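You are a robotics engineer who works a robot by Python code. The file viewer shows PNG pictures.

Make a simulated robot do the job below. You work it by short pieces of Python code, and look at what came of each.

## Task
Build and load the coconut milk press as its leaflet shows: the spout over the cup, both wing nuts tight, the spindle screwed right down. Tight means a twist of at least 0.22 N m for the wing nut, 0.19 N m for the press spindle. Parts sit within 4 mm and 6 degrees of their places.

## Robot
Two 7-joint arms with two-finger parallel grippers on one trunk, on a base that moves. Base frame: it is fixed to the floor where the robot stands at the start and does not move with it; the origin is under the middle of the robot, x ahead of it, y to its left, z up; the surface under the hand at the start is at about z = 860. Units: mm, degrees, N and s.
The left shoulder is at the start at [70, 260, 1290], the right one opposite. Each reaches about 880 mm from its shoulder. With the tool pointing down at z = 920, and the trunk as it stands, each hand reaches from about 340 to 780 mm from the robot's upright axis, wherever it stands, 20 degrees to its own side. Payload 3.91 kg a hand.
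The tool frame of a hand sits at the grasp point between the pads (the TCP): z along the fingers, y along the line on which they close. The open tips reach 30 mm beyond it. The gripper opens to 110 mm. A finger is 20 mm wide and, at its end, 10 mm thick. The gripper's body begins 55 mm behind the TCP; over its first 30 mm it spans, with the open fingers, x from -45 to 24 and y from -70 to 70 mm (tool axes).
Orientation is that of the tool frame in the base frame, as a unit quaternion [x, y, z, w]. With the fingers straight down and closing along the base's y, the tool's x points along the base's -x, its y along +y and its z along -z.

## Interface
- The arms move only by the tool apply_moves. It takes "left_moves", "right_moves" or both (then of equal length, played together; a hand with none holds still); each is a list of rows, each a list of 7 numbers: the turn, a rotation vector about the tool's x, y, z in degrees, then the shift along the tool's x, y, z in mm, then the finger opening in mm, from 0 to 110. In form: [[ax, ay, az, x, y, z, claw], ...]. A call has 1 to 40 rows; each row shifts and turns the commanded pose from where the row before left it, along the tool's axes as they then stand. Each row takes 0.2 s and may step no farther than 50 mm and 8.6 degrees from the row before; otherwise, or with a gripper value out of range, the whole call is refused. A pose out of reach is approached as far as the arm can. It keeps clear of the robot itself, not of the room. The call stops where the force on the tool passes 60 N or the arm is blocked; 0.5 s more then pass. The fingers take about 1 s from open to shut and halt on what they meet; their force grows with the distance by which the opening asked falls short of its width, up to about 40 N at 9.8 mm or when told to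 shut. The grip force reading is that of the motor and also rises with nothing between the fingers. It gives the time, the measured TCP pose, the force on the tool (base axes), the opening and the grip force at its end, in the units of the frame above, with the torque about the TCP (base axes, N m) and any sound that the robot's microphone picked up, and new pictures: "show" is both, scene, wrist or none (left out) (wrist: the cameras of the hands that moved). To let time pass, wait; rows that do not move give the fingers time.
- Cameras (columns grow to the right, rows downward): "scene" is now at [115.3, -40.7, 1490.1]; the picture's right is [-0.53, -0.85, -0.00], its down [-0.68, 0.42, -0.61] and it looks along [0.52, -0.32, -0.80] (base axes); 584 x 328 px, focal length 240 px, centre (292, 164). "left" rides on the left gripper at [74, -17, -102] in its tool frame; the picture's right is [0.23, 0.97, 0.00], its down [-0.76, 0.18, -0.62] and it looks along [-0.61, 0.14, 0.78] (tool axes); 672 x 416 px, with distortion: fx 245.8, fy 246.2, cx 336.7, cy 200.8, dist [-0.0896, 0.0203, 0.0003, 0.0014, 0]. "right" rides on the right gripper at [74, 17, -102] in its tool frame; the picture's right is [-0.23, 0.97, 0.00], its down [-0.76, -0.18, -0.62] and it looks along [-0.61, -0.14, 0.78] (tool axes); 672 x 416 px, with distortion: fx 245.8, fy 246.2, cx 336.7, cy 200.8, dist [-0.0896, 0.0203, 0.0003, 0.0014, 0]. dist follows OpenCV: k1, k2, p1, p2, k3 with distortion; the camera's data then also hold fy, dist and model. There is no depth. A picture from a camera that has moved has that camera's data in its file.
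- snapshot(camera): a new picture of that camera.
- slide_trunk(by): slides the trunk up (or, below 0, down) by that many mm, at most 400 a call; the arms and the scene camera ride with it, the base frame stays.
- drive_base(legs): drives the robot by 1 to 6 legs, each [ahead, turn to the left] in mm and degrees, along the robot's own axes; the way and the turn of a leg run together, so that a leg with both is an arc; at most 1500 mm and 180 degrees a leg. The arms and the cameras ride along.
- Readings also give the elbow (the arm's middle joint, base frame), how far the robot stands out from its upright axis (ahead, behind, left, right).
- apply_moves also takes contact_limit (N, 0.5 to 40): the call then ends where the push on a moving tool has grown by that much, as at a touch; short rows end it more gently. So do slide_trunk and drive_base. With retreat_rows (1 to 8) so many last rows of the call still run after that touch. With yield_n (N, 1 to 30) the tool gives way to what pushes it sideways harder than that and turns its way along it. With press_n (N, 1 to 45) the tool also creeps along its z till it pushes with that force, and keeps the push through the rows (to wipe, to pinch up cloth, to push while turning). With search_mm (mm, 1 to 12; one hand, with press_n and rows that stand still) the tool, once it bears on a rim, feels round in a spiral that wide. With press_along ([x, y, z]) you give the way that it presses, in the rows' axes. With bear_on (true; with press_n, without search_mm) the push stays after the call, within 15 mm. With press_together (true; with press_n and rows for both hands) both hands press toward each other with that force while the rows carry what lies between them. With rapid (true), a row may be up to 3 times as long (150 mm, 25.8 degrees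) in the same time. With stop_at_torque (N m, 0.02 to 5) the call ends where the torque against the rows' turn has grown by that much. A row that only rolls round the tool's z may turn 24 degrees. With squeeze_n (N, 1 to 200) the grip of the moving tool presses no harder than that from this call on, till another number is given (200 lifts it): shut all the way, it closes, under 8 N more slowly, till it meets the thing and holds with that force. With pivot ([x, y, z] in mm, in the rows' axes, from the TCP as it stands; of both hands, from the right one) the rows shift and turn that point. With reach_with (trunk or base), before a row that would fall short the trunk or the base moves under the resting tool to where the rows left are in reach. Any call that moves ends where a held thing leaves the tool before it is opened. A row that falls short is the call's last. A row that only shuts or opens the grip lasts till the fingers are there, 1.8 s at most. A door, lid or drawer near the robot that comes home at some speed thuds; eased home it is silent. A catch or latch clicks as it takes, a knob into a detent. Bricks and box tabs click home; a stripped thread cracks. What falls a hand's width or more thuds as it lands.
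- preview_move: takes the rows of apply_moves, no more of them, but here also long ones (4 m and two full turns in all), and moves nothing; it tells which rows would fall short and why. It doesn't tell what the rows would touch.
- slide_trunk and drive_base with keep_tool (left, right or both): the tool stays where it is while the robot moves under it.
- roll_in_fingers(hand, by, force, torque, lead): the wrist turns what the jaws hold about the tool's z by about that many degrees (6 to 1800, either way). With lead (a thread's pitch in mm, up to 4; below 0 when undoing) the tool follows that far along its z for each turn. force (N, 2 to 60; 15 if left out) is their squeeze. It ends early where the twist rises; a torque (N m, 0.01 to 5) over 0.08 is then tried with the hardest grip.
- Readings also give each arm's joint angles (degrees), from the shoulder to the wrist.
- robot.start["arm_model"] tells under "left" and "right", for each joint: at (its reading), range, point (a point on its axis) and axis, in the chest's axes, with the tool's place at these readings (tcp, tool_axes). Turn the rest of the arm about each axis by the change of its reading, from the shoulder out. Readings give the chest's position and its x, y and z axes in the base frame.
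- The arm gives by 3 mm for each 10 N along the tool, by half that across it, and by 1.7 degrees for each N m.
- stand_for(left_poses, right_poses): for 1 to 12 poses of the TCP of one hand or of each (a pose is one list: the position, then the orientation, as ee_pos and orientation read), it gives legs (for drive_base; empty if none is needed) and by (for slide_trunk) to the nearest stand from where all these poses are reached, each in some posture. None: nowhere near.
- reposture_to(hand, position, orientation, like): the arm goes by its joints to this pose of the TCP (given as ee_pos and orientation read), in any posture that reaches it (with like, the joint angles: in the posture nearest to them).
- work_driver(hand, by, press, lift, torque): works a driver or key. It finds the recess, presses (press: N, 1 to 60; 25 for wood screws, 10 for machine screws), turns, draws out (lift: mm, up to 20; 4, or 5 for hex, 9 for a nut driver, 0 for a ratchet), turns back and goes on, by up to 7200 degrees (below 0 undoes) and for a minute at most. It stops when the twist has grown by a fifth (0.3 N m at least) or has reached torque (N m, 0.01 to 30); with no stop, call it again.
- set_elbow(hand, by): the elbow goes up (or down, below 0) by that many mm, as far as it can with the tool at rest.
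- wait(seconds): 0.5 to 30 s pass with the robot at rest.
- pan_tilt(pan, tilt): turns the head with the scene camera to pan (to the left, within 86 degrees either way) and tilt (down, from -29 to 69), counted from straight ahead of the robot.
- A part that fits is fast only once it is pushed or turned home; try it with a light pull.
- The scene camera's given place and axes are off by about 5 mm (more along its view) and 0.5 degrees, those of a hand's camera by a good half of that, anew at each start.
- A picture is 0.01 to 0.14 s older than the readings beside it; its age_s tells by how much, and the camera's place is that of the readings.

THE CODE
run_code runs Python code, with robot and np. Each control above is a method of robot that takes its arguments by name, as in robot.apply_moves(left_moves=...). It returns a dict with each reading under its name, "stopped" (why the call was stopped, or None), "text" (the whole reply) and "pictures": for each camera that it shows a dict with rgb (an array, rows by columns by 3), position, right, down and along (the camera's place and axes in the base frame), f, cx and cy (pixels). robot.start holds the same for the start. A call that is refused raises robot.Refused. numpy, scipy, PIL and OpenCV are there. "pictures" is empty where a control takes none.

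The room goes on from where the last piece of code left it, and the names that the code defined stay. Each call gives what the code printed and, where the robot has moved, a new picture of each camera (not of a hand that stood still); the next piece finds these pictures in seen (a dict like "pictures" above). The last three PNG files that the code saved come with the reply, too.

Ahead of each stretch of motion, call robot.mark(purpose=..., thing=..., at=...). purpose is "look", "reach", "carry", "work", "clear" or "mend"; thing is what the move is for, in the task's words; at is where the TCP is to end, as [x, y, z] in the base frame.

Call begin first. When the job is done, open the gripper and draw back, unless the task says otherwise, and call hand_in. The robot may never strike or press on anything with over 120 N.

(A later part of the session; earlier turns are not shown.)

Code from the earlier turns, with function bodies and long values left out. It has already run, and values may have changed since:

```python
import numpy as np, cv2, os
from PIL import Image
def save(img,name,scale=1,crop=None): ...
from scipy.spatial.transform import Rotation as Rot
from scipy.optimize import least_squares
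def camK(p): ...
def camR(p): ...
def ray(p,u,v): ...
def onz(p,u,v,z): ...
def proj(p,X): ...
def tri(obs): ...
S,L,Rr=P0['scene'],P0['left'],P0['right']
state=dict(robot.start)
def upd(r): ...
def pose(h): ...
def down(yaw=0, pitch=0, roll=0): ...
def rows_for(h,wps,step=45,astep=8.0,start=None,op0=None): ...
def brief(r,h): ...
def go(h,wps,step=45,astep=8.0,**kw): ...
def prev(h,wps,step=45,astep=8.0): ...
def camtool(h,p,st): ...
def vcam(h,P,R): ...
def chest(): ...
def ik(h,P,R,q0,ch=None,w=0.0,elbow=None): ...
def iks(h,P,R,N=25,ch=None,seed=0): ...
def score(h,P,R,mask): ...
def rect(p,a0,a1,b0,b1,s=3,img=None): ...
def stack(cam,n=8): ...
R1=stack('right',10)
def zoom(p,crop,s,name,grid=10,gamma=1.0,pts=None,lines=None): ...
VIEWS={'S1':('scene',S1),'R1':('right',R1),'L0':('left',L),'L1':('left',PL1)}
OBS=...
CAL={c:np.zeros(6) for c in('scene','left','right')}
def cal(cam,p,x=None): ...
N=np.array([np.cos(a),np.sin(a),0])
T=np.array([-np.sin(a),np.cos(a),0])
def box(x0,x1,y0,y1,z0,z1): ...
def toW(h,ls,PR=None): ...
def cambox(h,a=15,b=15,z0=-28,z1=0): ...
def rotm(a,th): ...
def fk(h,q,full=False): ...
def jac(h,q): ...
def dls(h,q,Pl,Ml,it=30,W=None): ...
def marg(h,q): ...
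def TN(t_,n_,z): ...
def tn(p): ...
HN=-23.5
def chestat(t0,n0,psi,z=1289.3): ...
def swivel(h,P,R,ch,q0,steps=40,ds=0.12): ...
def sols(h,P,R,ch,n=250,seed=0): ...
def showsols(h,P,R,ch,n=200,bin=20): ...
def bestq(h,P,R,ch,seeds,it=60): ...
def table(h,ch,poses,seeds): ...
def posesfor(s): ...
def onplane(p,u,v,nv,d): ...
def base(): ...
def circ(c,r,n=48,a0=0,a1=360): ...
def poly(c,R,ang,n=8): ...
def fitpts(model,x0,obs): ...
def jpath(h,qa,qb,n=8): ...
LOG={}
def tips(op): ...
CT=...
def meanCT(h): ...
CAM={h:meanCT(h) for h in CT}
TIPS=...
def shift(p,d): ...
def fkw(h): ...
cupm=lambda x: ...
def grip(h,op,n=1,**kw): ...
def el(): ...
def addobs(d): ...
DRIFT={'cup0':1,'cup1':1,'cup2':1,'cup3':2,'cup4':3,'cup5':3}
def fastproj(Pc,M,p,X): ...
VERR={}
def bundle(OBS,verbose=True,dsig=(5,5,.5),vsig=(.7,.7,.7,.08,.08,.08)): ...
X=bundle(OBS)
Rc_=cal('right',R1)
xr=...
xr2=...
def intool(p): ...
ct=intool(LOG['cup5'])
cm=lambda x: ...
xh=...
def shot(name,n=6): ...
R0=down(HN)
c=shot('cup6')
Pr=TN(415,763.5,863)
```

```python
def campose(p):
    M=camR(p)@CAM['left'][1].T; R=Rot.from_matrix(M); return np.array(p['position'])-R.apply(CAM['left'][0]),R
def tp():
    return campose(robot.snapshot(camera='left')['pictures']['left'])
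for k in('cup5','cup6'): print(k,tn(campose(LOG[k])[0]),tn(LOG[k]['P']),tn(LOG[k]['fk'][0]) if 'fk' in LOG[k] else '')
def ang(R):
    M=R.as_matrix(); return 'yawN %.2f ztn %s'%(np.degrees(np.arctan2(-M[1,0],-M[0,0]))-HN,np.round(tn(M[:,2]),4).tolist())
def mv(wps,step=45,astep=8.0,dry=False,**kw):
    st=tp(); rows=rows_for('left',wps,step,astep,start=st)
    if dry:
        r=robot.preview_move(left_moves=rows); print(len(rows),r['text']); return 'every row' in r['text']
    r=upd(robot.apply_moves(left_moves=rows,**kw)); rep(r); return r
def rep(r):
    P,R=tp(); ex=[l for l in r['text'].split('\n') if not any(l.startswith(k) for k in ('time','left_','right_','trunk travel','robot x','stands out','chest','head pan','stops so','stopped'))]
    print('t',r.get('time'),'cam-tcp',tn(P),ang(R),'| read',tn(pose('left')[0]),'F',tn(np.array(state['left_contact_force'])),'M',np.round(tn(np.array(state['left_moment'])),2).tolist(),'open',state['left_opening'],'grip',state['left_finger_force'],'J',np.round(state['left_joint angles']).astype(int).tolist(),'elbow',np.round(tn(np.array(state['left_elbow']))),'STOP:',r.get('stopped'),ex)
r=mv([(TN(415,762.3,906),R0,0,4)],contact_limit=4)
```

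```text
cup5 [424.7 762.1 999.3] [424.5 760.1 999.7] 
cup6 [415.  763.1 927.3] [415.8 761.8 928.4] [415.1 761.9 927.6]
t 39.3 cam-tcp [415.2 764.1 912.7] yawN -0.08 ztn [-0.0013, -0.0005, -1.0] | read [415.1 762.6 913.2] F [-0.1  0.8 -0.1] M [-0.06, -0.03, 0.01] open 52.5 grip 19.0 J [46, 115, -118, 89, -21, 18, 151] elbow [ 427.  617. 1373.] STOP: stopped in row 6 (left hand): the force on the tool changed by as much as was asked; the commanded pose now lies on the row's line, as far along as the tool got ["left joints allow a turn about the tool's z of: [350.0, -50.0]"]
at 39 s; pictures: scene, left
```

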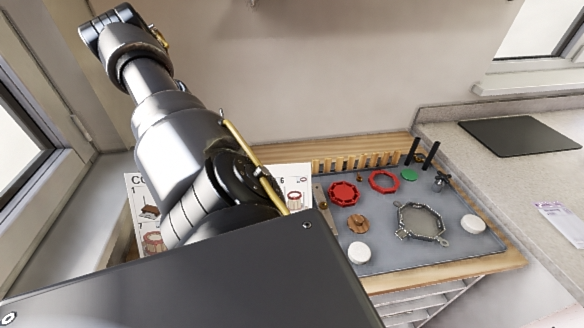

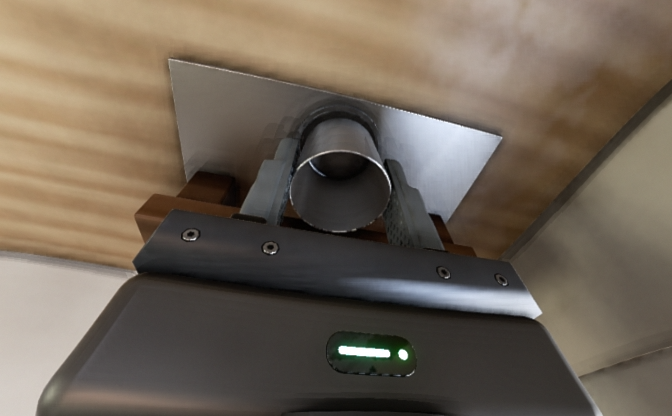

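```python
c=shot('cup7')
def toWc(p,ls): P,R=campose(p); return [R.apply(l)+P for l in ls]
zoom(c,(270,80,410,180),9,'a.png',grid=10,gamma=.6,lines=[circ(Pr,33.7),circ(Pr,27.5)])
a=zoom(LOG['cup6'],(160,40,210,80),10,None); b=zoom(LOG['cup7'],(150,40,200,80),10,None); a2=zoom(LOG['cup6'],(465,110,515,150),10,None); b2=zoom(LOG['cup7'],(475,115,525,155),10,None)
Image.fromarray(np.vstack([np.hstack([a,b]),np.hstack([a2,b2])])).save('b.png')
for k in('cup5','cup6','cup7'): print(k,proj(cal('left',LOG[k]),[X['plFR'],X['plFL']]).tolist())
```

```text
cup5 [[213.5382211022316, 38.42431428066973], [446.99713601737926, 101.70745883263807]]
cup6 [[182.81011142499688, 53.09089446778796], [494.5478887634368, 130.8220875188177]]
cup7 [[168.5838697577787, 56.52909578241852], [505.46687741002216, 136.03010746303218]]
at 39 s; pictures: a.png, b.png
```

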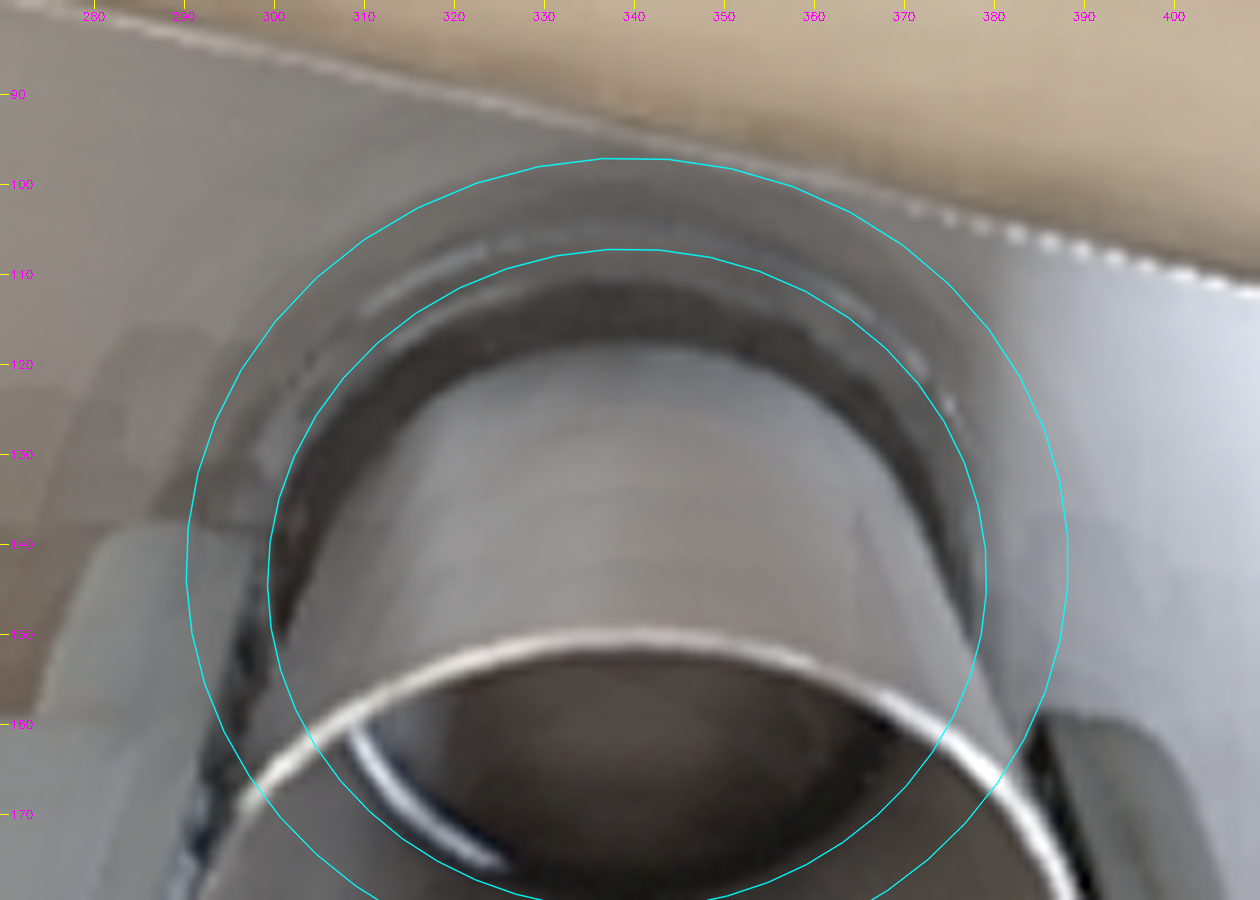

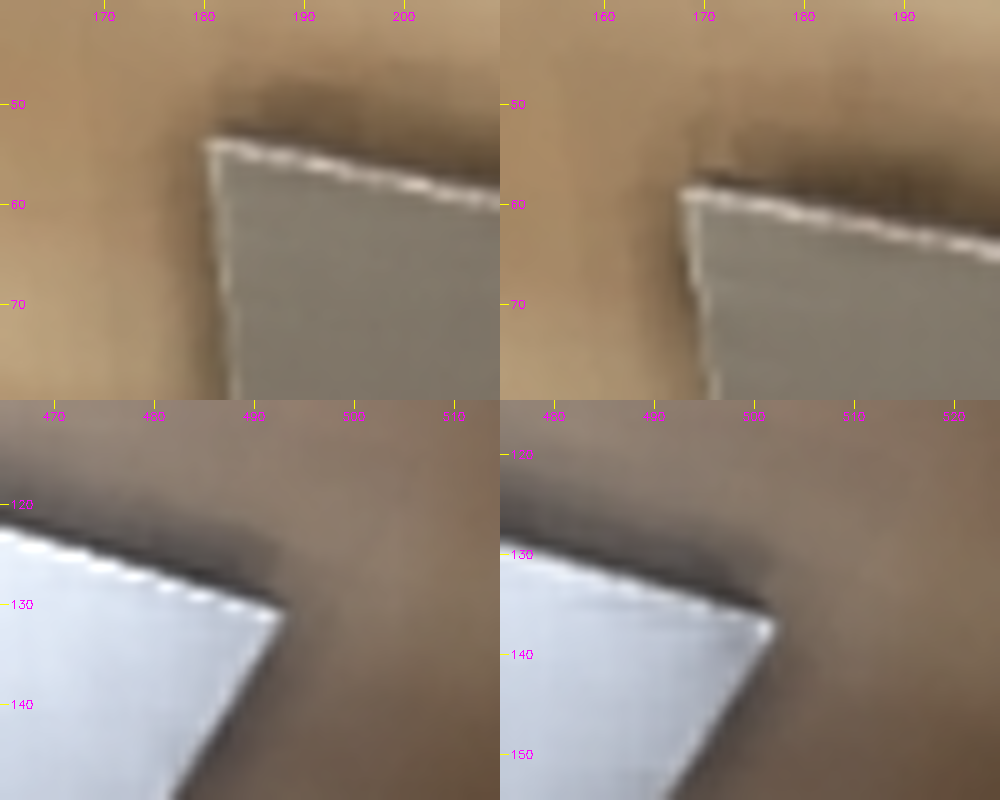

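```python
addobs({'plFR':[('cup6',180.5,53.7),('cup7',167.7,58.7)],'plFL':[('cup6',493,131),('cup7',502.3,136.8)]})
DRIFT={}
X=bundle(OBS,verbose=False,vsig=(.8,.8,.8,.08,.08,.08))
def calv(v):
    c=cal(*VIEWS[v]); e=VERR.get(v,np.zeros(6)); Rm=Rot.from_rotvec(e[3:],degrees=True)
    c.update(position=c['position']+e[:3],right=Rm.apply(c['right']),down=Rm.apply(c['down']),along=Rm.apply(c['along'])); return c
print([tn(X[k]) for k in('plFR','plFL','tfr','tfl')])
c5,c7=calv('cup5'),calv('cup7')
xr=fitpts(lambda x:[circ([x[0],x[1],x[3]],x[2],120)],[866,76,29,864],[(c5,0,[(299,105),(328,76.5),(358,104),(307,85),(349.5,85)]),(c7,0,[(339,107.8),(316,113.5),(362,114),(301,130),(376,128)])]); print('ring',tn(np.r_[xr[:2],0]))
rim=[(289.5,190),(302,164),(338,150),(376,163),(391,190),(377,218),(340,231),(303,218.5)]
c0,c1=calv('cup0'),calv('cup1')
x1=fitpts(lambda x:[circ(x[:3],x[3],120)],[321,-577,912,27],[(c0,0,[(303.3,103),(332,74.5),(361,105),(332,132.3),(312,124),(352,83.5),(313,82.5),(352,124)]),(c1,0,[(287.7,196),(300,166),(336,151.3),(375,166),(389.3,196),(375,221),(338,232),(300,220)])])
for rr_ in(25.7,26.3,27):
    x2=fitpts(lambda x:[circ(x[:3],rr_,120)],[866,76,916],[(c7,0,rim)]); print(rr_,tn(x2),'bottom front',tn(onz(c7,339,117.5,862)))
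```

```text
scene [-1.35, 1.6, 7.9, 0.15, 0.31, -0.16]
left [-1.51, 0.97, -2.51, 0.29, -0.15, 0.19]
right [6.06, -1.36, -1.11, -0.18, -0.18, 0.05]
pad,drift [-0.45, -0.37] tips [ 0.4  0.  -0.1  0.2 -0.1 -0.1 -0.2  0.2  0.2  0.2 -0.   0.4  0.4 -0.1 -0.6 -0.7] cost 77.82325727107595
L0 [-0.02, -0.26, 0.23, -0.01, -0.0, -0.06] tcp-based minus cam  rms 0.34 []
L1 [-0.93, -0.1, -0.9, -0.0, 0.06, 0.07] tcp-based minus cam  rms 0.39 [('ringb', [-1.6, -0.4]), ('panv1', [1.2, -0.2])]
R1 [0.78, -0.36, 0.7, -0.0, -0.05, -0.08] tcp-based minus cam  rms 0.28 [('ringb', [-1.2, -0.0])]
S1 [0.05, 0.03, -0.13, -0.01, 0.0, -0.0] tcp-based minus cam  rms 0.30 [('panv5', [-1.3, 0.4])]
cup0 [0.17, -0.26, 0.27, -0.02, 0.01, 0.03] tcp-based minus cam [-0.2 -0.7 -1.5] rms 0.32 []
cup1 [-0.53, 0.48, -1.26, 0.01, -0.02, -0.05] tcp-based minus cam [-1.4  0.8  1.2] rms 0.22 []
cup2 [-0.09, -0.6, -0.28, -0.02, 0.02, -0.06] tcp-based minus cam [ 0.4 -0.8 -0.8] rms 0.27 []
cup3 [0.74, 0.96, 0.95, 0.04, 0.0, 0.07] tcp-based minus cam [-0.1 -0.1  0.7] rms 0.23 []
cup4 [0.51, 0.5, 0.17, 0.02, -0.02, 0.01] tcp-based minus cam [-1.6 -0.2  0.8] rms 0.12 []
cup5 [-0.45, -0.73, 0.01, -0.03, 0.01, -0.02] tcp-based minus cam [-1.9  0.7  0.4] rms 0.13 []
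cup6 [0.29, 0.11, -0.46, 0.0, -0.01, 0.0] tcp-based minus cam [-0.7  0.9  1.3] rms 0.06 []
cup7 [-0.53, 0.29, 0.54, 0.01, 0.01, 0.0] tcp-based minus cam [-1.2  0.6  0.6] rms 0.08 []
[array([304.3, 728.7, 862.7]), array([525.4, 729.4, 860.6]), array([304.2, 800.4, 922.2]), array([526. , 801.8, 919.6])]
fit [861.95, 76.57, 27.35, 874.19] rms 0.29
ring [413.9 759.9   0. ]
fit [322.42, -575.32, 913.28, 26.61] rms 0.71
fit [865.57, 76.37, 918.33] rms 0.37
25.7 [415.2 763.3 918.3] bottom front [410.4 743.  862. ]
fit [867.32, 76.08, 915.98] rms 0.37
26.3 [415.6 765.  916. ] bottom front [410.4 743.  862. ]
fit [869.35, 75.74, 913.24] rms 0.37
27 [416.1 767.  913.2] bottom front [410.4 743.  862. ]
at 39 s; pictures: none, as the robot has not moved
```

```python
def fuse():
    a,Ra=tp(); b,Rb=pose('left'); f,Rf=fkw('left')
    return (a+b)/2, Rot.from_quat([Ra.as_quat(),Rb.as_quat()]).mean()
def mv(wps,step=45,astep=8.0,dry=False,check=True,**kw):
    st=fuse(); rows=rows_for('left',wps,step,astep,start=st)
    if dry or check:
        r=robot.preview_move(left_moves=rows)
        if dry or 'every row' not in r['text']: print(len(rows),r['text']); return None
    r=upd(robot.apply_moves(left_moves=rows,**kw)); rep(r); return r
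def rep(r):
    P,R=fuse(); ex=[l for l in r['text'].split('\n') if not any(l.startswith(k) for k in ('time','left_','right_','trunk travel','robot x','stands out','chest','head pan','stops so','stopped','left joints'))]
    print('t',r.get('time'),'tcp',tn(P),ang(R),'F',tn(np.array(state['left_contact_force'])),'M',np.round(tn(np.array(state['left_moment'])),2).tolist(),'open',state['left_opening'],'grip',state['left_finger_force'],'J',np.round(state['left_joint angles']).astype(int).tolist(),'elbow',np.round(tn(np.array(state['left_elbow']))),'STOP:',(r.get('stopped') or '')[:110],ex)
def grip(op,n=1,**kw):
    r=upd(robot.apply_moves(left_moves=[[0,0,0,0,0,0,op]]*n,**kw)); rep(r); return r
def D(yaw=0,pitch=0,roll=0): return down(HN+yaw,pitch,roll)
robot.mark(purpose='clear',thing='cup',at=TN(415,763,975).tolist())
grip(72,squeeze_n=200)
P,R=fuse()
robot.mark(purpose='reach',thing='pan',at=TN(-250.5,483,897).tolist())
r=mv([(P+[0,0,62],R,72,32),(TN(330,725,1010),D(-10),80),(TN(200,705,1015),D(-25),85),(TN(20,670,1010),D(-45),85),(TN(-250.5,483,960),D(-68),85)])
c=shot('pan0')
```

```text
t 40.2 tcp [415.2 763.3 912.8] yawN -0.11 ztn [-0.0018, -0.001, -1.0] F [ 0.1 -0.1  0.6] M [-0.0, -0.01, 0.0] open 72.0 grip 0.0 J [46, 115, -118, 89, -21, 18, 151] elbow [ 427.  617. 1373.] STOP:  []
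21 left hand would fall short: row 20, 21 (row 20: joint 1, 2 at its end (1 is at the shoulder); short by 31.0 mm and 2.0 degrees; another posture of the arm reaches the last pose; with reach_with the robot looks for a place from which the rows are in reach)
at 40 s; pictures: scene, left
```

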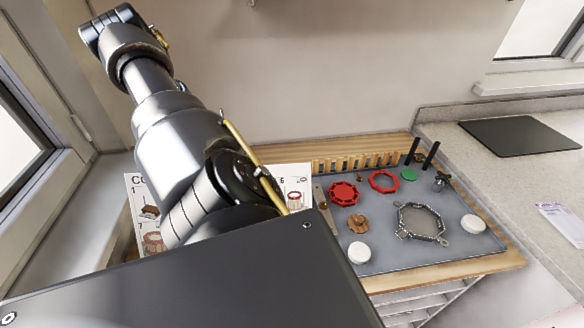

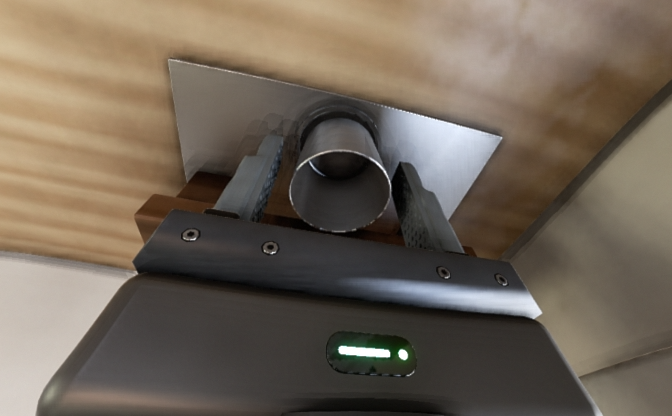

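```python
ch=chest()
showsols('left',TN(-250.5,483,897),D(-68),ch,200)
for d,tu in((100,-15),(150,-20),(200,-20)):
    print('drive',d,tu); b,psi=base(); showsols('left',TN(-250.5,483,897),D(-68),chestat(b[0]-d,b[1],psi+tu),120,bin=30)
```

```text
sw  -89 [  36    6    9   75    0 -111    1] m 3 j6 [  29  375 1003]
   sw   38 [  86  -11  113   64   67    7 -134] m 11 j2 [-117  310 1252]
   sw   51 [  92   -8  130   68   53   16 -143] m 14 j2 [-118  325 1287]
   sw   60 [  96   -5  141   71   42   21 -151] m 5 j3 [-115  343 1310]
   sw  118 [  97   26 -144   71  -42   21  153] m 2 j3 [ -56  495 1310]
   sw  134 [  89   31 -122   67  -60   12  140] m 24 j5 [ -41  517 1271]
   sw  141 [  86   32 -112   64  -66    7  136] m 18 j5 [ -36  521 1254]
   sw  162 [ 73  33 -81  57 -82 -11 124] m 1 j5 [ -24  522 1201]
drive 100 -15
   sw   25 [  84   -1  110  106   72  -11 -168] m 4 j7 [-285  265 1240]
   sw   99 [-63 139  -6 110 -12   1 166] m 3 j1 [-194  500 1391]
   sw  143 [  92   70 -122  107  -61   -7  151] m 21 j7 [ -88  606 1279]
   sw  154 [ 70  73 -91 106 -72 -11 148] m 11 j5 [ -71  611 1239]
drive 150 -20
   sw   57 [104  23 136 119  38 -10 170] m 1 j7 [-339  372 1350]
   sw   67 [110  29 143 120  26  -9 168] m 3 j3 [-321  407 1374]
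   sw   88 [-60 136 -23 120   1  -9 163] m 6 j1 [-265  489 1398]
   sw  106 [-53 122 -12 120 -20  -9 159] m 13 j1 [-208  551 1384]
   sw  144 [  92   85 -122  118  -62  -14  151] m 21 j7 [ -99  623 1274]
   sw  130 [-52 104   9 119 -47 -11 153] m 14 j1 [-135  607 1325]
   sw  162 [ -4  77 -11 117 -82 -18 148] m 1 j5 [ -66  621 1199]
drive 200 -20
   sw   24 [ 81  13 113 125  78 -20 164] m 6 j5 [-400  312 1218]
   sw   59 [105  29 137 126  37 -17 161] m 10 j3 [-376  408 1348]
   sw   64 [108  32 140 126  31 -16 160] m 7 j3 [-365  427 1362]
   sw   88 [-58 132 -27 126   2 -16 157] m 8 j1 [-295  515 1393]
   sw  111 [-44 114 -17 126 -26 -16 154] m 17 j7 [-209  587 1371]
   sw  148 [-47  84  19 125 -69 -19 150] m 15 j5 [ -94  634 1250]
   sw  142 [  96   92 -128  125  -63  -18  151] m 18 j4 [-107  634 1271]
   sw  161 [-31  74  15 125 -84 -20 149] m 0 j5 [ -70  627 1193]
at 40 s; pictures: none, as the robot has not moved
```

```python
def ikq(P,R,seed):
    cp,cR=chest(); q,e=dls('left',seed,cR.T@(np.array(P)-cp),cR.T@R.as_matrix(),80); return q,e
def jpath(qa,qb,n=6):
    cp,cR=chest()
    for s in np.linspace(0,1,n+1):
        q=np.array(qa)*(1-s)+np.array(qb)*s; P,M,pts,_=fk('left',q,True)
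        print('  tcp',np.round(tn(cR@P+cp)),'tilt %.0f yaw %.0f'%(np.degrees(np.arccos(-(cR@M)[2,2])),(np.degrees(np.arctan2(-(cR@M)[1,0],-(cR@M)[0,0]))-HN+180)%360-180),'elbow',np.round(tn(cR@pts[3]+cp)),'j5c',np.round(tn(cR@pts[4]+cp)))
qa,e=ikq(TN(400,750,1000),D(-3),[38,125,-105,94,-27,23,150]); print(qa)
qb,e=ikq(TN(-250.5,483,960),D(-68),[93,33,-122,70,-62,12,140]); print(qb,e,marg('left',qb)); jpath(qa,qb,8)
```

```text
[  35.8  125.2 -101.6   98.4  -27.9   20.5  148.7]
[  96.5   33.1 -121.    72.   -65.3   13.4  141.9] 0.005504883156657619 (np.float64(18.691362186780836), 5)
  tcp [ 400.  750. 1000.] tilt nan yaw -3 elbow [ 435.  586. 1444.] j5c [ 387.  726. 1263.]
  tcp [339. 730. 925.] tilt 7 yaw -8 elbow [ 414.  622. 1376.] j5c [ 335.  739. 1189.]
  tcp [262. 704. 868.] tilt 13 yaw -14 elbow [ 372.  648. 1316.] j5c [ 263.  739. 1130.]
  tcp [174. 674. 832.] tilt 16 yaw -23 elbow [ 312.  661. 1269.] j5c [ 175.  726. 1091.]
  tcp [ 82. 640. 818.] tilt 18 yaw -32 elbow [ 241.  662. 1240.] j5c [  79.  701. 1076.]
  tcp [-11. 604. 825.] tilt 17 yaw -42 elbow [ 164.  648. 1231.] j5c [ -18.  661. 1084.]
  tcp [-99. 566. 852.] tilt 14 yaw -51 elbow [  88.  621. 1242.] j5c [-107.  609. 1114.]
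  tcp [-180.  526.  898.] tilt 8 yaw -60 elbow [  21.  580. 1271.] j5c [-184.  544. 1163.]
  tcp [-250.  483.  960.] tilt nan yaw -68 elbow [ -33.  527. 1313.] j5c [-241.  467. 1225.]
at 40 s; pictures: none, as the robot has not moved
```

```python
def drive(legs,**kw):
    r=upd(robot.drive_base(legs=legs,**kw)); rep(r); print('base',base()); return r
P,R=fuse()
r=mv([(P+[0,0,62],R,72,32),(TN(370,735,1005),D(-12),85)])
assert r is not None and not r['stopped']
r=drive([[0,-33]])
assert not r['stopped']
r=mv([(TN(-250.5,483,960),D(-68),85)])
c=shot('pan0')
```

```text
t 41.6 tcp [ 370.   732.8 1006.4] yawN -12.24 ztn [0.0038, -0.0017, -1.0] F [-1.1 -0.1  0.3] M [-0.0, -0.03, -0.02] open 84.7 grip 0.0 J [33, 126, -96, 105, -30, 17, 144] elbow [ 428.  582. 1457.] STOP:  []
t 44.0 tcp [ -36.   663.  1006.9] yawN -45.54 ztn [0.0045, 0.0003, -1.0] F [-0.3 -0.2  0.1] M [-0.01, 0.01, 0.01] open 84.7 grip 0.0 J [33, 126, -96, 105, -30, 17, 144] elbow [  90.  570. 1455.] STOP:  []
base (array([ 282.2,   17.2, 1290.5]), np.float64(-112.87762136691327))
t 45.9 tcp [-253.   482.   958.7] yawN -67.72 ztn [0.0002, -0.0028, -1.0] F [-0.7 -0.3 -0.1] M [-0.01, -0.01, 0.0] open 84.7 grip 0.1 J [22, 94, -41, 101, -71, 0, 144] elbow [ -49.  571. 1303.] STOP:  []
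at 46 s; pictures: scene, right, left
```

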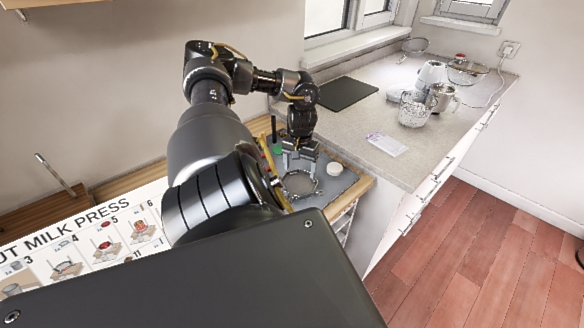

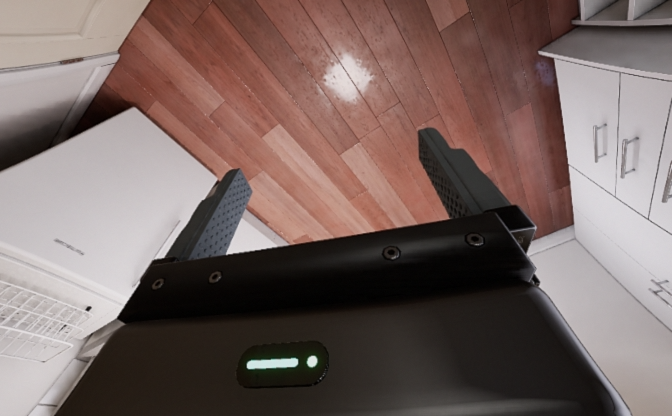

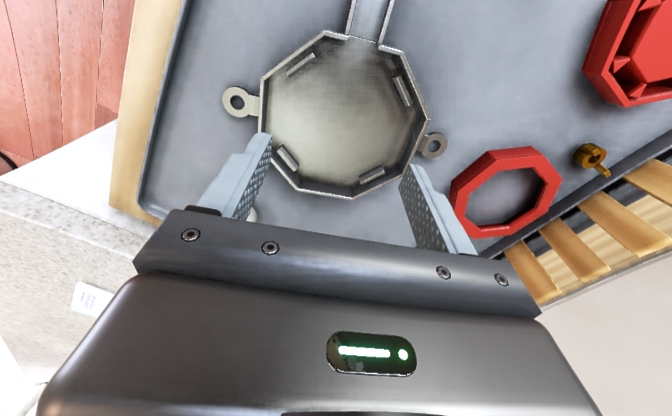

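```python
zoom(c,(210,0,460,210),6,'a.png',grid=10)
zoom(LOG['cup1'],(0,0,250,140),6,'b.png',grid=10)
```

```text
at 46 s; pictures: a.png, b.png
```

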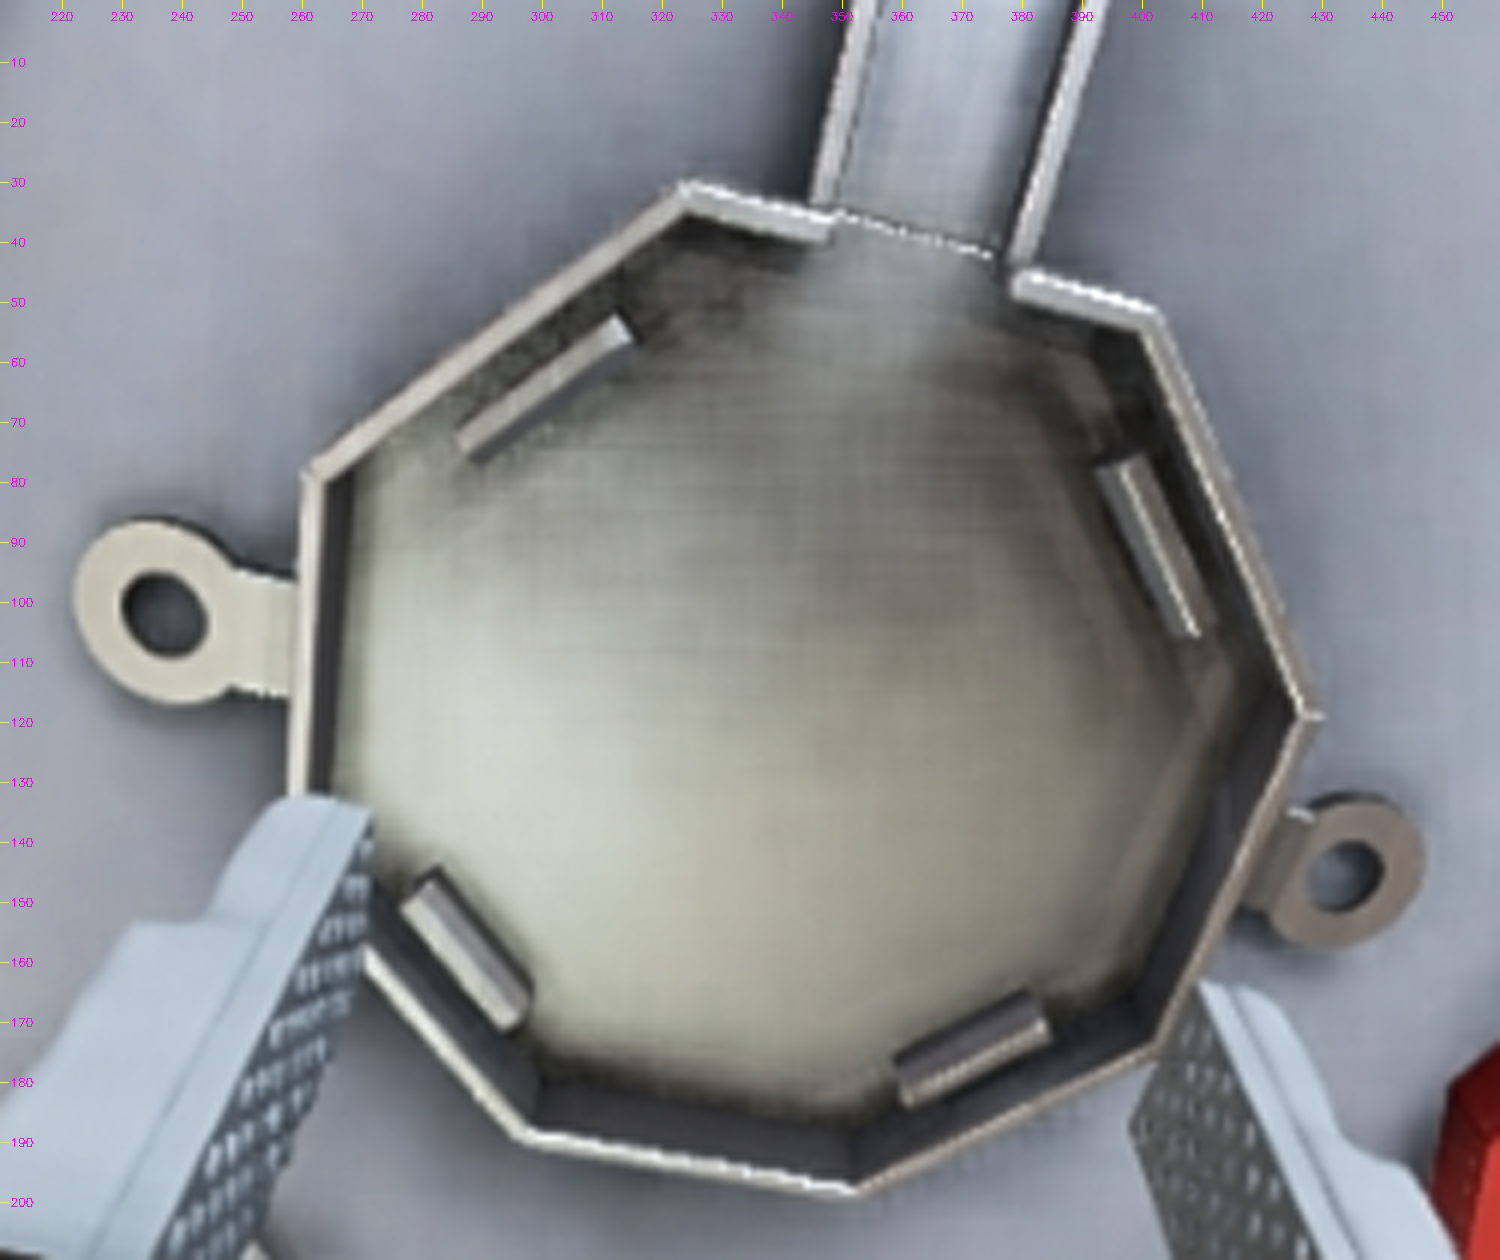

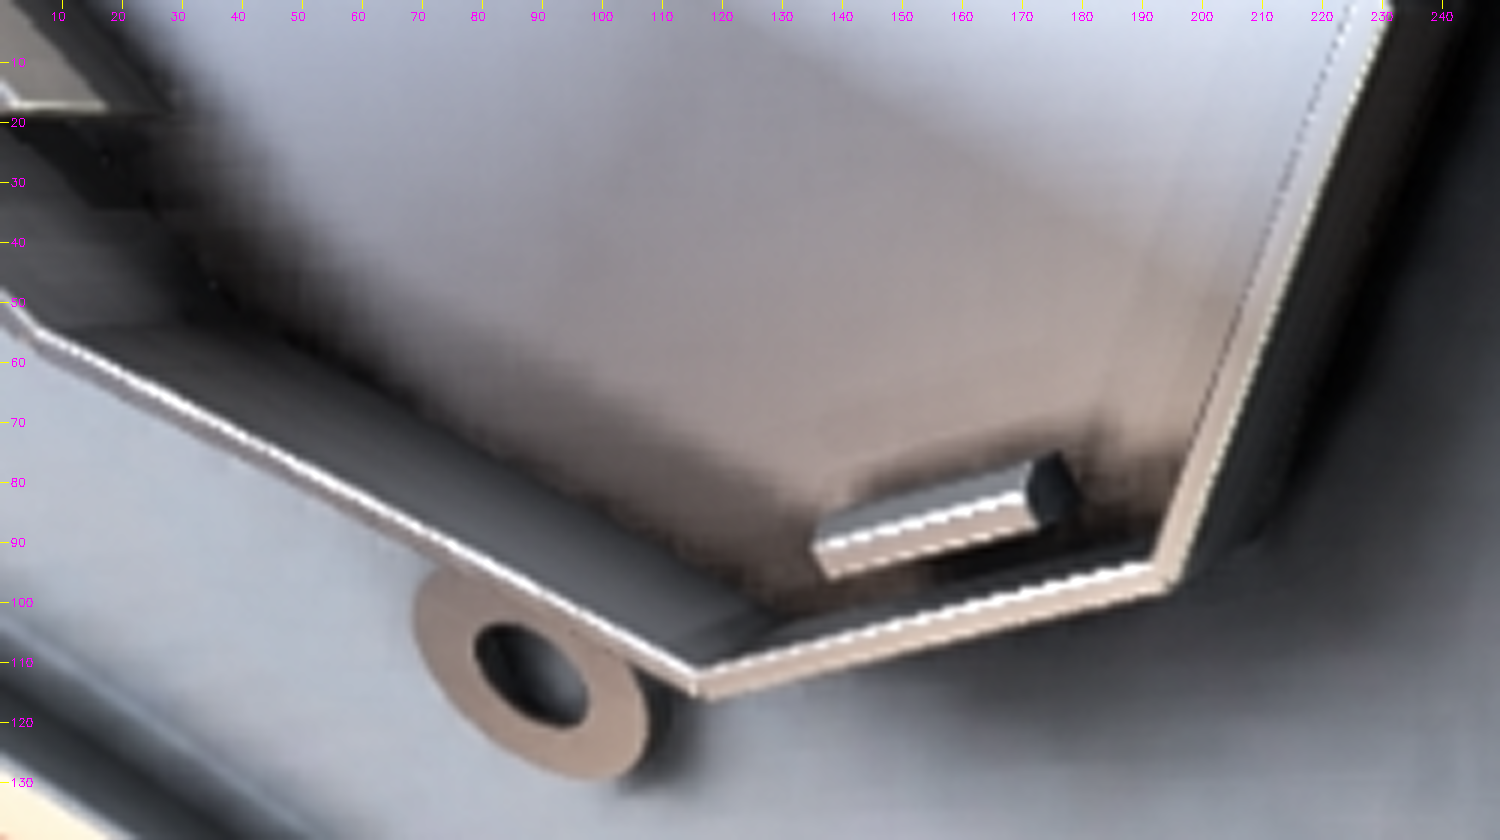

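```python
addobs({'lug2':[('pan0',237,102.2),('cup1',88.5,112)],'lug1':[('pan0',434,145.7)],'panv1':[('pan0',428,118.7)],'panv2':[('pan0',402,174.5)],'panv3':[('pan0',352.3,198.3)],'panv4':[('pan0',297.3,189)],
'panv5':[('cup1',116,113.7)],'panv6':[('pan0',262,79.5),('cup1',6,55.5)],'panv7':[('pan0',324,32.5),('cup3',97,22)],'panv0':[('pan0',402.5,52.5),('R1',367.7,39.5)],
'ribD1':[('pan0',278.3,149.7),('cup1',136.5,93.5)],'ribD2':[('pan0',295.3,170),('cup1',171.3,84.8)]})
import io,contextlib
def quiet(f,*a,**k):
    b=io.StringIO()
    with contextlib.redirect_stdout(b): o=f(*a,**k)
    print('\n'.join(l for l in b.getvalue().split('\n') if l.startswith(('left','pad')) or 'rms' in l and '(' in l)); return o
X=quiet(bundle,OBS,verbose=False,vsig=(.8,.8,.8,.08,.08,.08)); print('verr',VERR['pan0'])
V=np.array([X['panv%d'%i] for i in range(8)]); pc=V.mean(0); print(tn(pc),np.linalg.norm((V-pc)[:,:2],axis=1)*np.cos(np.pi/8),V[:,2])
lv=X['lug1']-X['lug2']; print('lugs',tn(X['lug1']),tn(X['lug2']),np.linalg.norm(lv[:2]),np.degrees(np.arctan2(lv@T,lv@N)),tn((X['lug1']+X['lug2'])/2))
rb=(X['ribD1']+X['ribD2'])/2; print('rib',np.linalg.norm((rb-pc)[:2]),rb[2],np.linalg.norm(X['ribD1']-X['ribD2']))
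c=calv('pan0'); zl=(X['lug1'][2]+X['lug2'][2])/2; zr=V[:,2].mean()
print('hole',np.linalg.norm(onz(c,229.7,100.5,zl)-onz(c,244.3,104,zl)),np.linalg.norm(onz(c,237.5,94.7,zl)-onz(c,236.5,109.7,zl)),'wall',np.linalg.norm(onz(c,259,105,zr)-onz(c,262.5,105.7,zr)),'floor z',[onplane(c,u,v,(V[3]+V[4])/2*[1,1,0]-pc*[1,1,0],((V[3]+V[4])/2*[1,1,0]-pc*[1,1,0])@((V[3]+V[4])/2-(((V[3]+V[4])/2-pc)/62*1.2)))[2] for u,v in[(325,182.5)]])
print('rods',tn(X['lrodbot']),tn(X['rrodbot']))
```

```text
left [-1.44, 0.82, -2.66, 0.22, -0.17, 0.19]
pad,drift [-0.44, -0.43] tips [ 0.4  0.1 -0.1  0.3 -0.1 -0.1 -0.2  0.2  0.2  0.1 -0.   0.4  0.5 -0.1 -0.6 -0.7] cost 91.99652871152877
L1 [-1.08, -0.09, -1.04, 0.0, 0.07, 0.07] tcp-based minus cam  rms 0.39 [('ringb', [-1.6, -0.4]), ('panv1', [1.2, -0.4])]
R1 [0.8, -0.52, 0.68, -0.01, -0.05, -0.08] tcp-based minus cam  rms 0.27 [('ringb', [-1.2, -0.0])]
S1 [0.04, 0.04, -0.13, -0.01, 0.0, -0.0] tcp-based minus cam  rms 0.32 [('panv5', [-1.4, 0.3])]
cup0 [0.27, -0.5, 0.06, -0.04, 0.0, 0.08] tcp-based minus cam [-0.2 -0.7 -1.5] rms 0.59 [('panv4', [-1.3, -0.2])]
verr [-0.   0.6 -0.   0.  -0.  -0. ]
[-251.4  483.   882.2] [63.1 62.2 62.5 62.6 62.6 62.1 62.3 62.4] [885.2 882.6 880.9 880.8 881.7 882.6 881.9 881.7]
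lugs [-219.2  561.9  865.7] [-282.9  404.3  866.3] 169.97870945379805 22.00376051427924 [-251.   483.1  866. ]
rib 55.215939490522516 875.0283089068985 23.661965437834404
hole 11.772537148278973 12.36352986804078 wall 2.5943623138942025 floor z [np.float64(864.5559377220939)]
rods [500.4 870.5 924.4] [326.5 864.4 931.2]
at 46 s; pictures: none, as the robot has not moved
```

```python
Ppan=TN(-251.2,483,897.5); Rpan=D(-68)
r=mv([(Ppan+[0,0,22],Rpan,92,25),(Ppan,Rpan,92,11)])
grip(110,2)
c=shot('pan1')
zoom(c,(130,0,560,260),3,'a.png',grid=20)
```

```text
t 47.1 tcp [-250.3  485.5  897.7] yawN -68.26 ztn [0.0003, -0.0014, -1.0] F [ 0.1 -0.3  0.7] M [-0.03, -0.04, -0.01] open 91.8 grip 0.2 J [19, 89, -45, 96, -64, -4, 140] elbow [ -58.  567. 1268.] STOP:  []
t 52.4 tcp [-250.1  485.6  898.2] yawN -68.26 ztn [-0.0012, -0.0022, -1.0] F [-0.2 -0.2  2.2] M [0.05, -0.02, 0.01] open 103.9 grip 0.0 J [19, 89, -45, 96, -63, -4, 140] elbow [ -58.  568. 1273.] STOP:  []
at 53 s; pictures: scene, left, a.png
```

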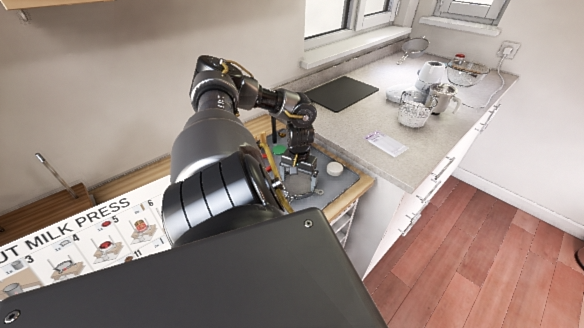

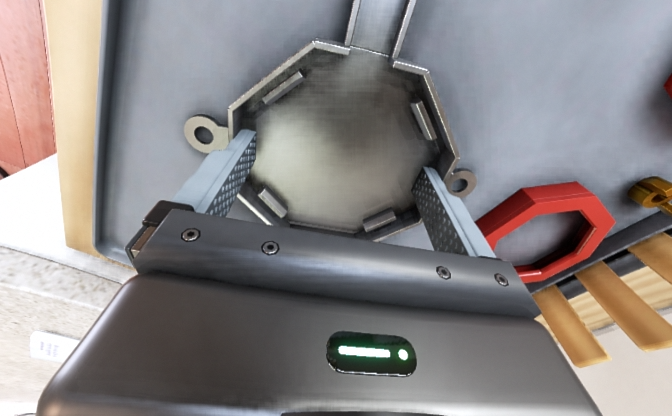

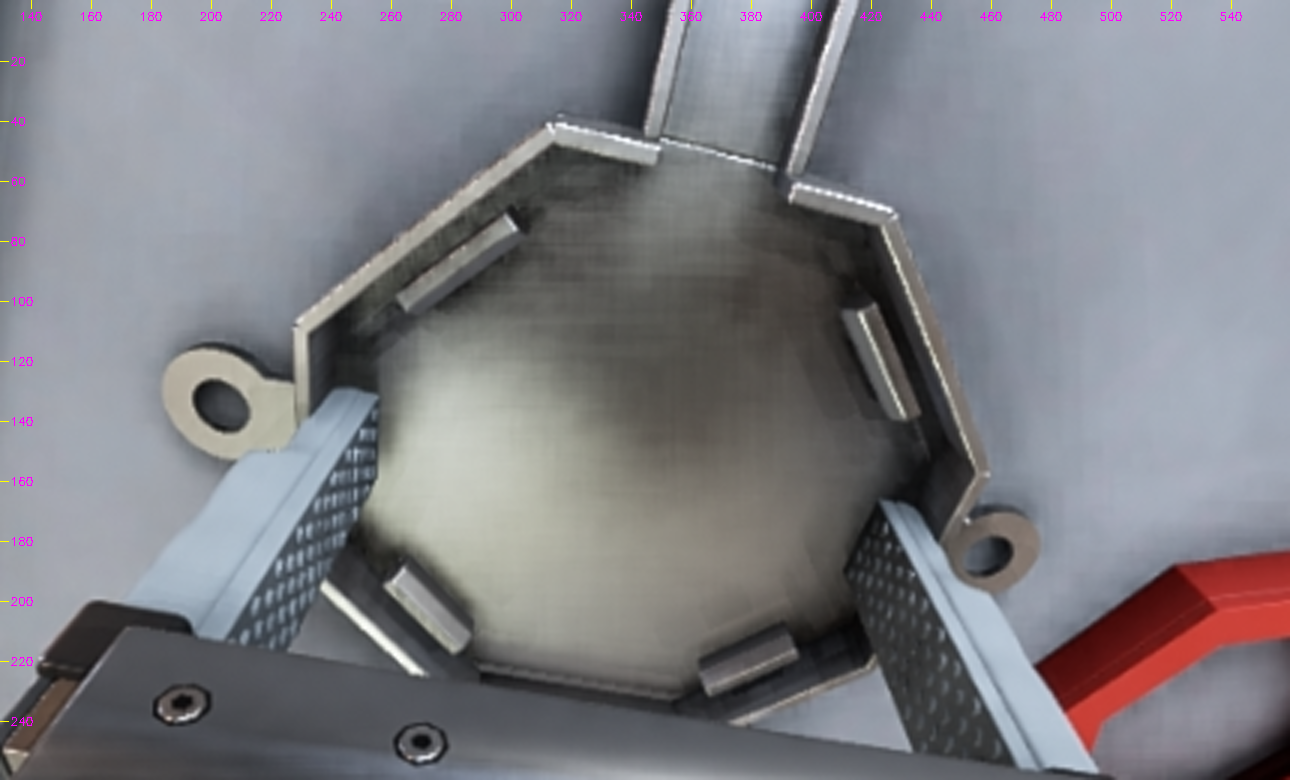

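```python
robot.mark(purpose='carry',thing='pan',at=TN(414,868,960).tolist())
r=upd(robot.apply_moves(left_moves=[[0,0,0,0,0,-4,110],[0,0,0,0,0,-8,110],[0,0,0,0,0,-13,110]])); rep(r)
c=shot('pan2')
zoom(c,(130,0,560,260),3,'a.png',grid=20)
```

```text
t 53.6 tcp [-249.   485.6  923.2] yawN -68.30 ztn [-0.0014, 0.0011, -1.0] F [-0.2 -0.4 -2.7] M [0.0, 0.0, -0.02] open 103.9 grip 0.2 J [20, 92, -44, 98, -66, -2, 142] elbow [ -57.  571. 1288.] STOP:  []
at 54 s; pictures: scene, left, a.png
```

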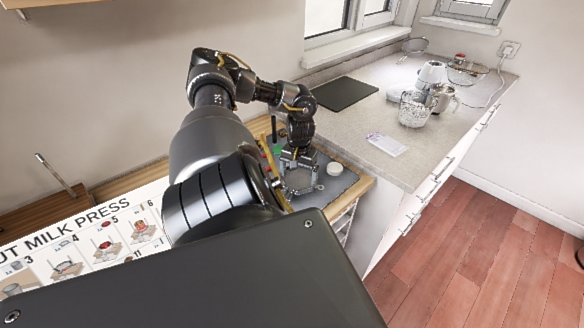

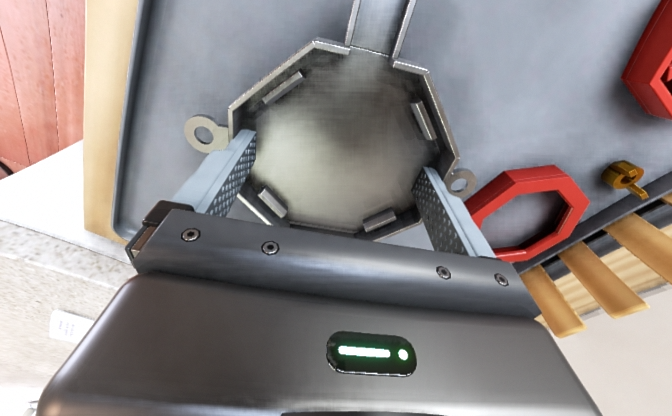

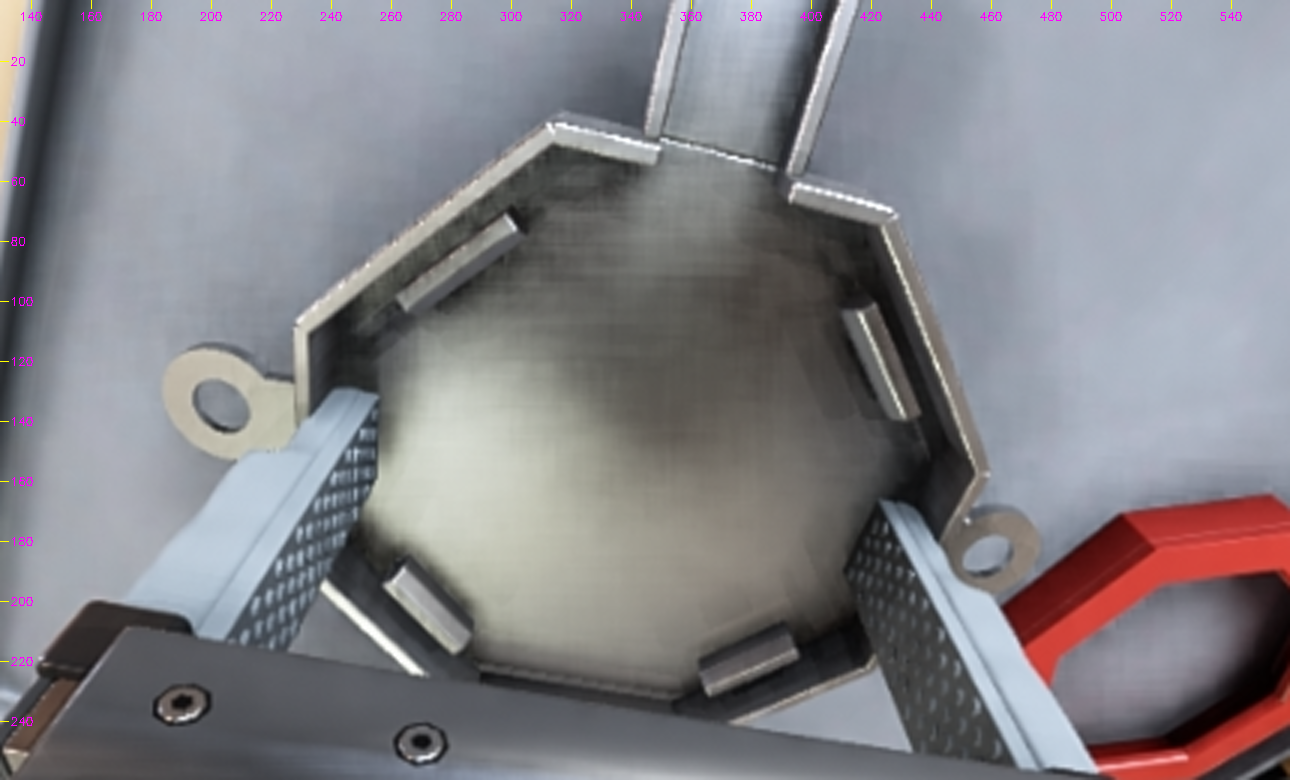

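```python
P,R=fuse()
r=mv([(P+[0,0,30],R,110,30),(TN(-36,663,1005),D(-45),110,36)],astep=6)
assert r is not None and not r['stopped']
r=drive([[0,33]])
assert not r['stopped']
c=shot('pan3')
mv([(TN(405,760,1120),D(-3),110,35),(TN(412,800,1152),D(0),110,30),(TN(415,881,1152),D(0),110,28)],dry=True)
```

```text
t 58.1 tcp [ -37.   664.  1008.2] yawN -45.16 ztn [-0.0077, 0.0004, -1.0] F [ 0.1  0.5 -2.3] M [-0.03, -0.01, -0.03] open 103.9 grip 0.0 J [31, 126, -97, 105, -26, 17, 145] elbow [  86.  568. 1463.] STOP:  []
t 60.3 tcp [ 364.9  733.5 1007.8] yawN -11.70 ztn [-0.0028, 0.0042, -1.0] F [ 1.2 -0.2 -1.8] M [-0.02, -0.02, 0.0] open 103.9 grip 0.1 J [31, 126, -96, 105, -26, 17, 146] elbow [ 418.  586. 1461.] STOP:  []
base (array([ 282.4,   18.1, 1290.6]), np.float64(-79.87896200131198))
9 every row is in reach
at 61 s; pictures: scene, right, left
```

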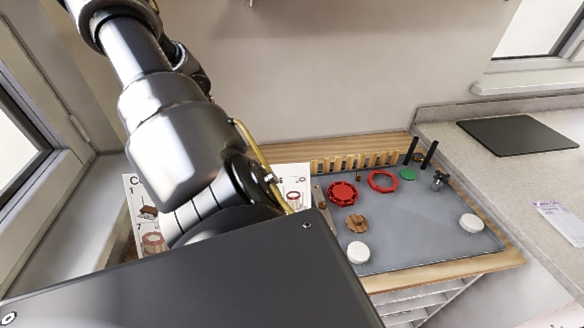

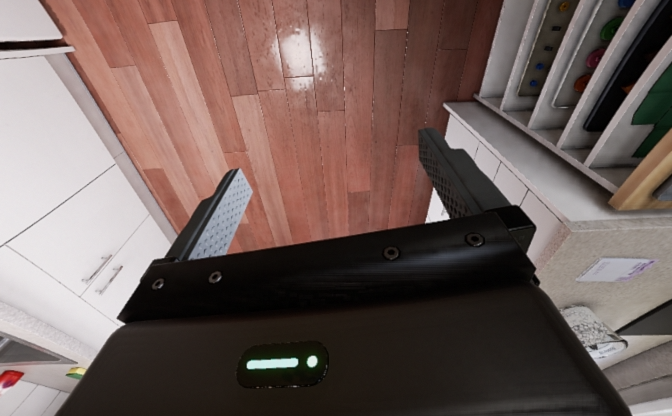

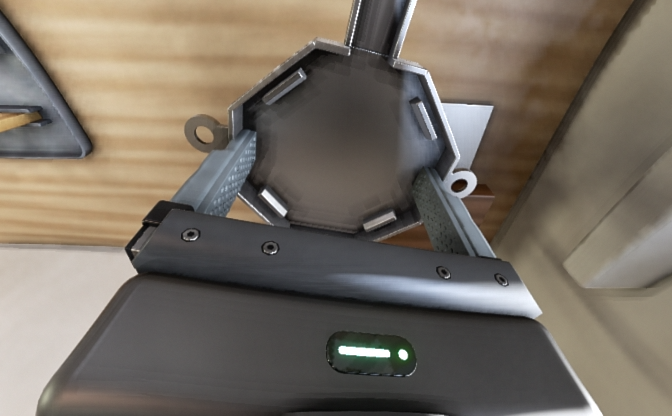

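```python
r=mv([(TN(405,760,1120),D(-3),110,35),(TN(412,800,1153),D(0),110,30),(TN(415,881,1153),D(0),110,28)])
c=shot('pan4')
zoom(c,(160,20,510,250),4.2,'a.png',grid=10)
```

```text
t 65.0 tcp [ 413.8  881.5 1150.7] yawN -0.30 ztn [0.0008, -0.0011, -1.0] F [-0.2 -0.1 -2.6] M [0.02, -0.01, -0.01] open 103.9 grip 0.0 J [16, 122, -88, 61, -34, 58, 141] elbow [ 365.  611. 1461.] STOP:  []
at 65 s; pictures: scene, left, a.png
```

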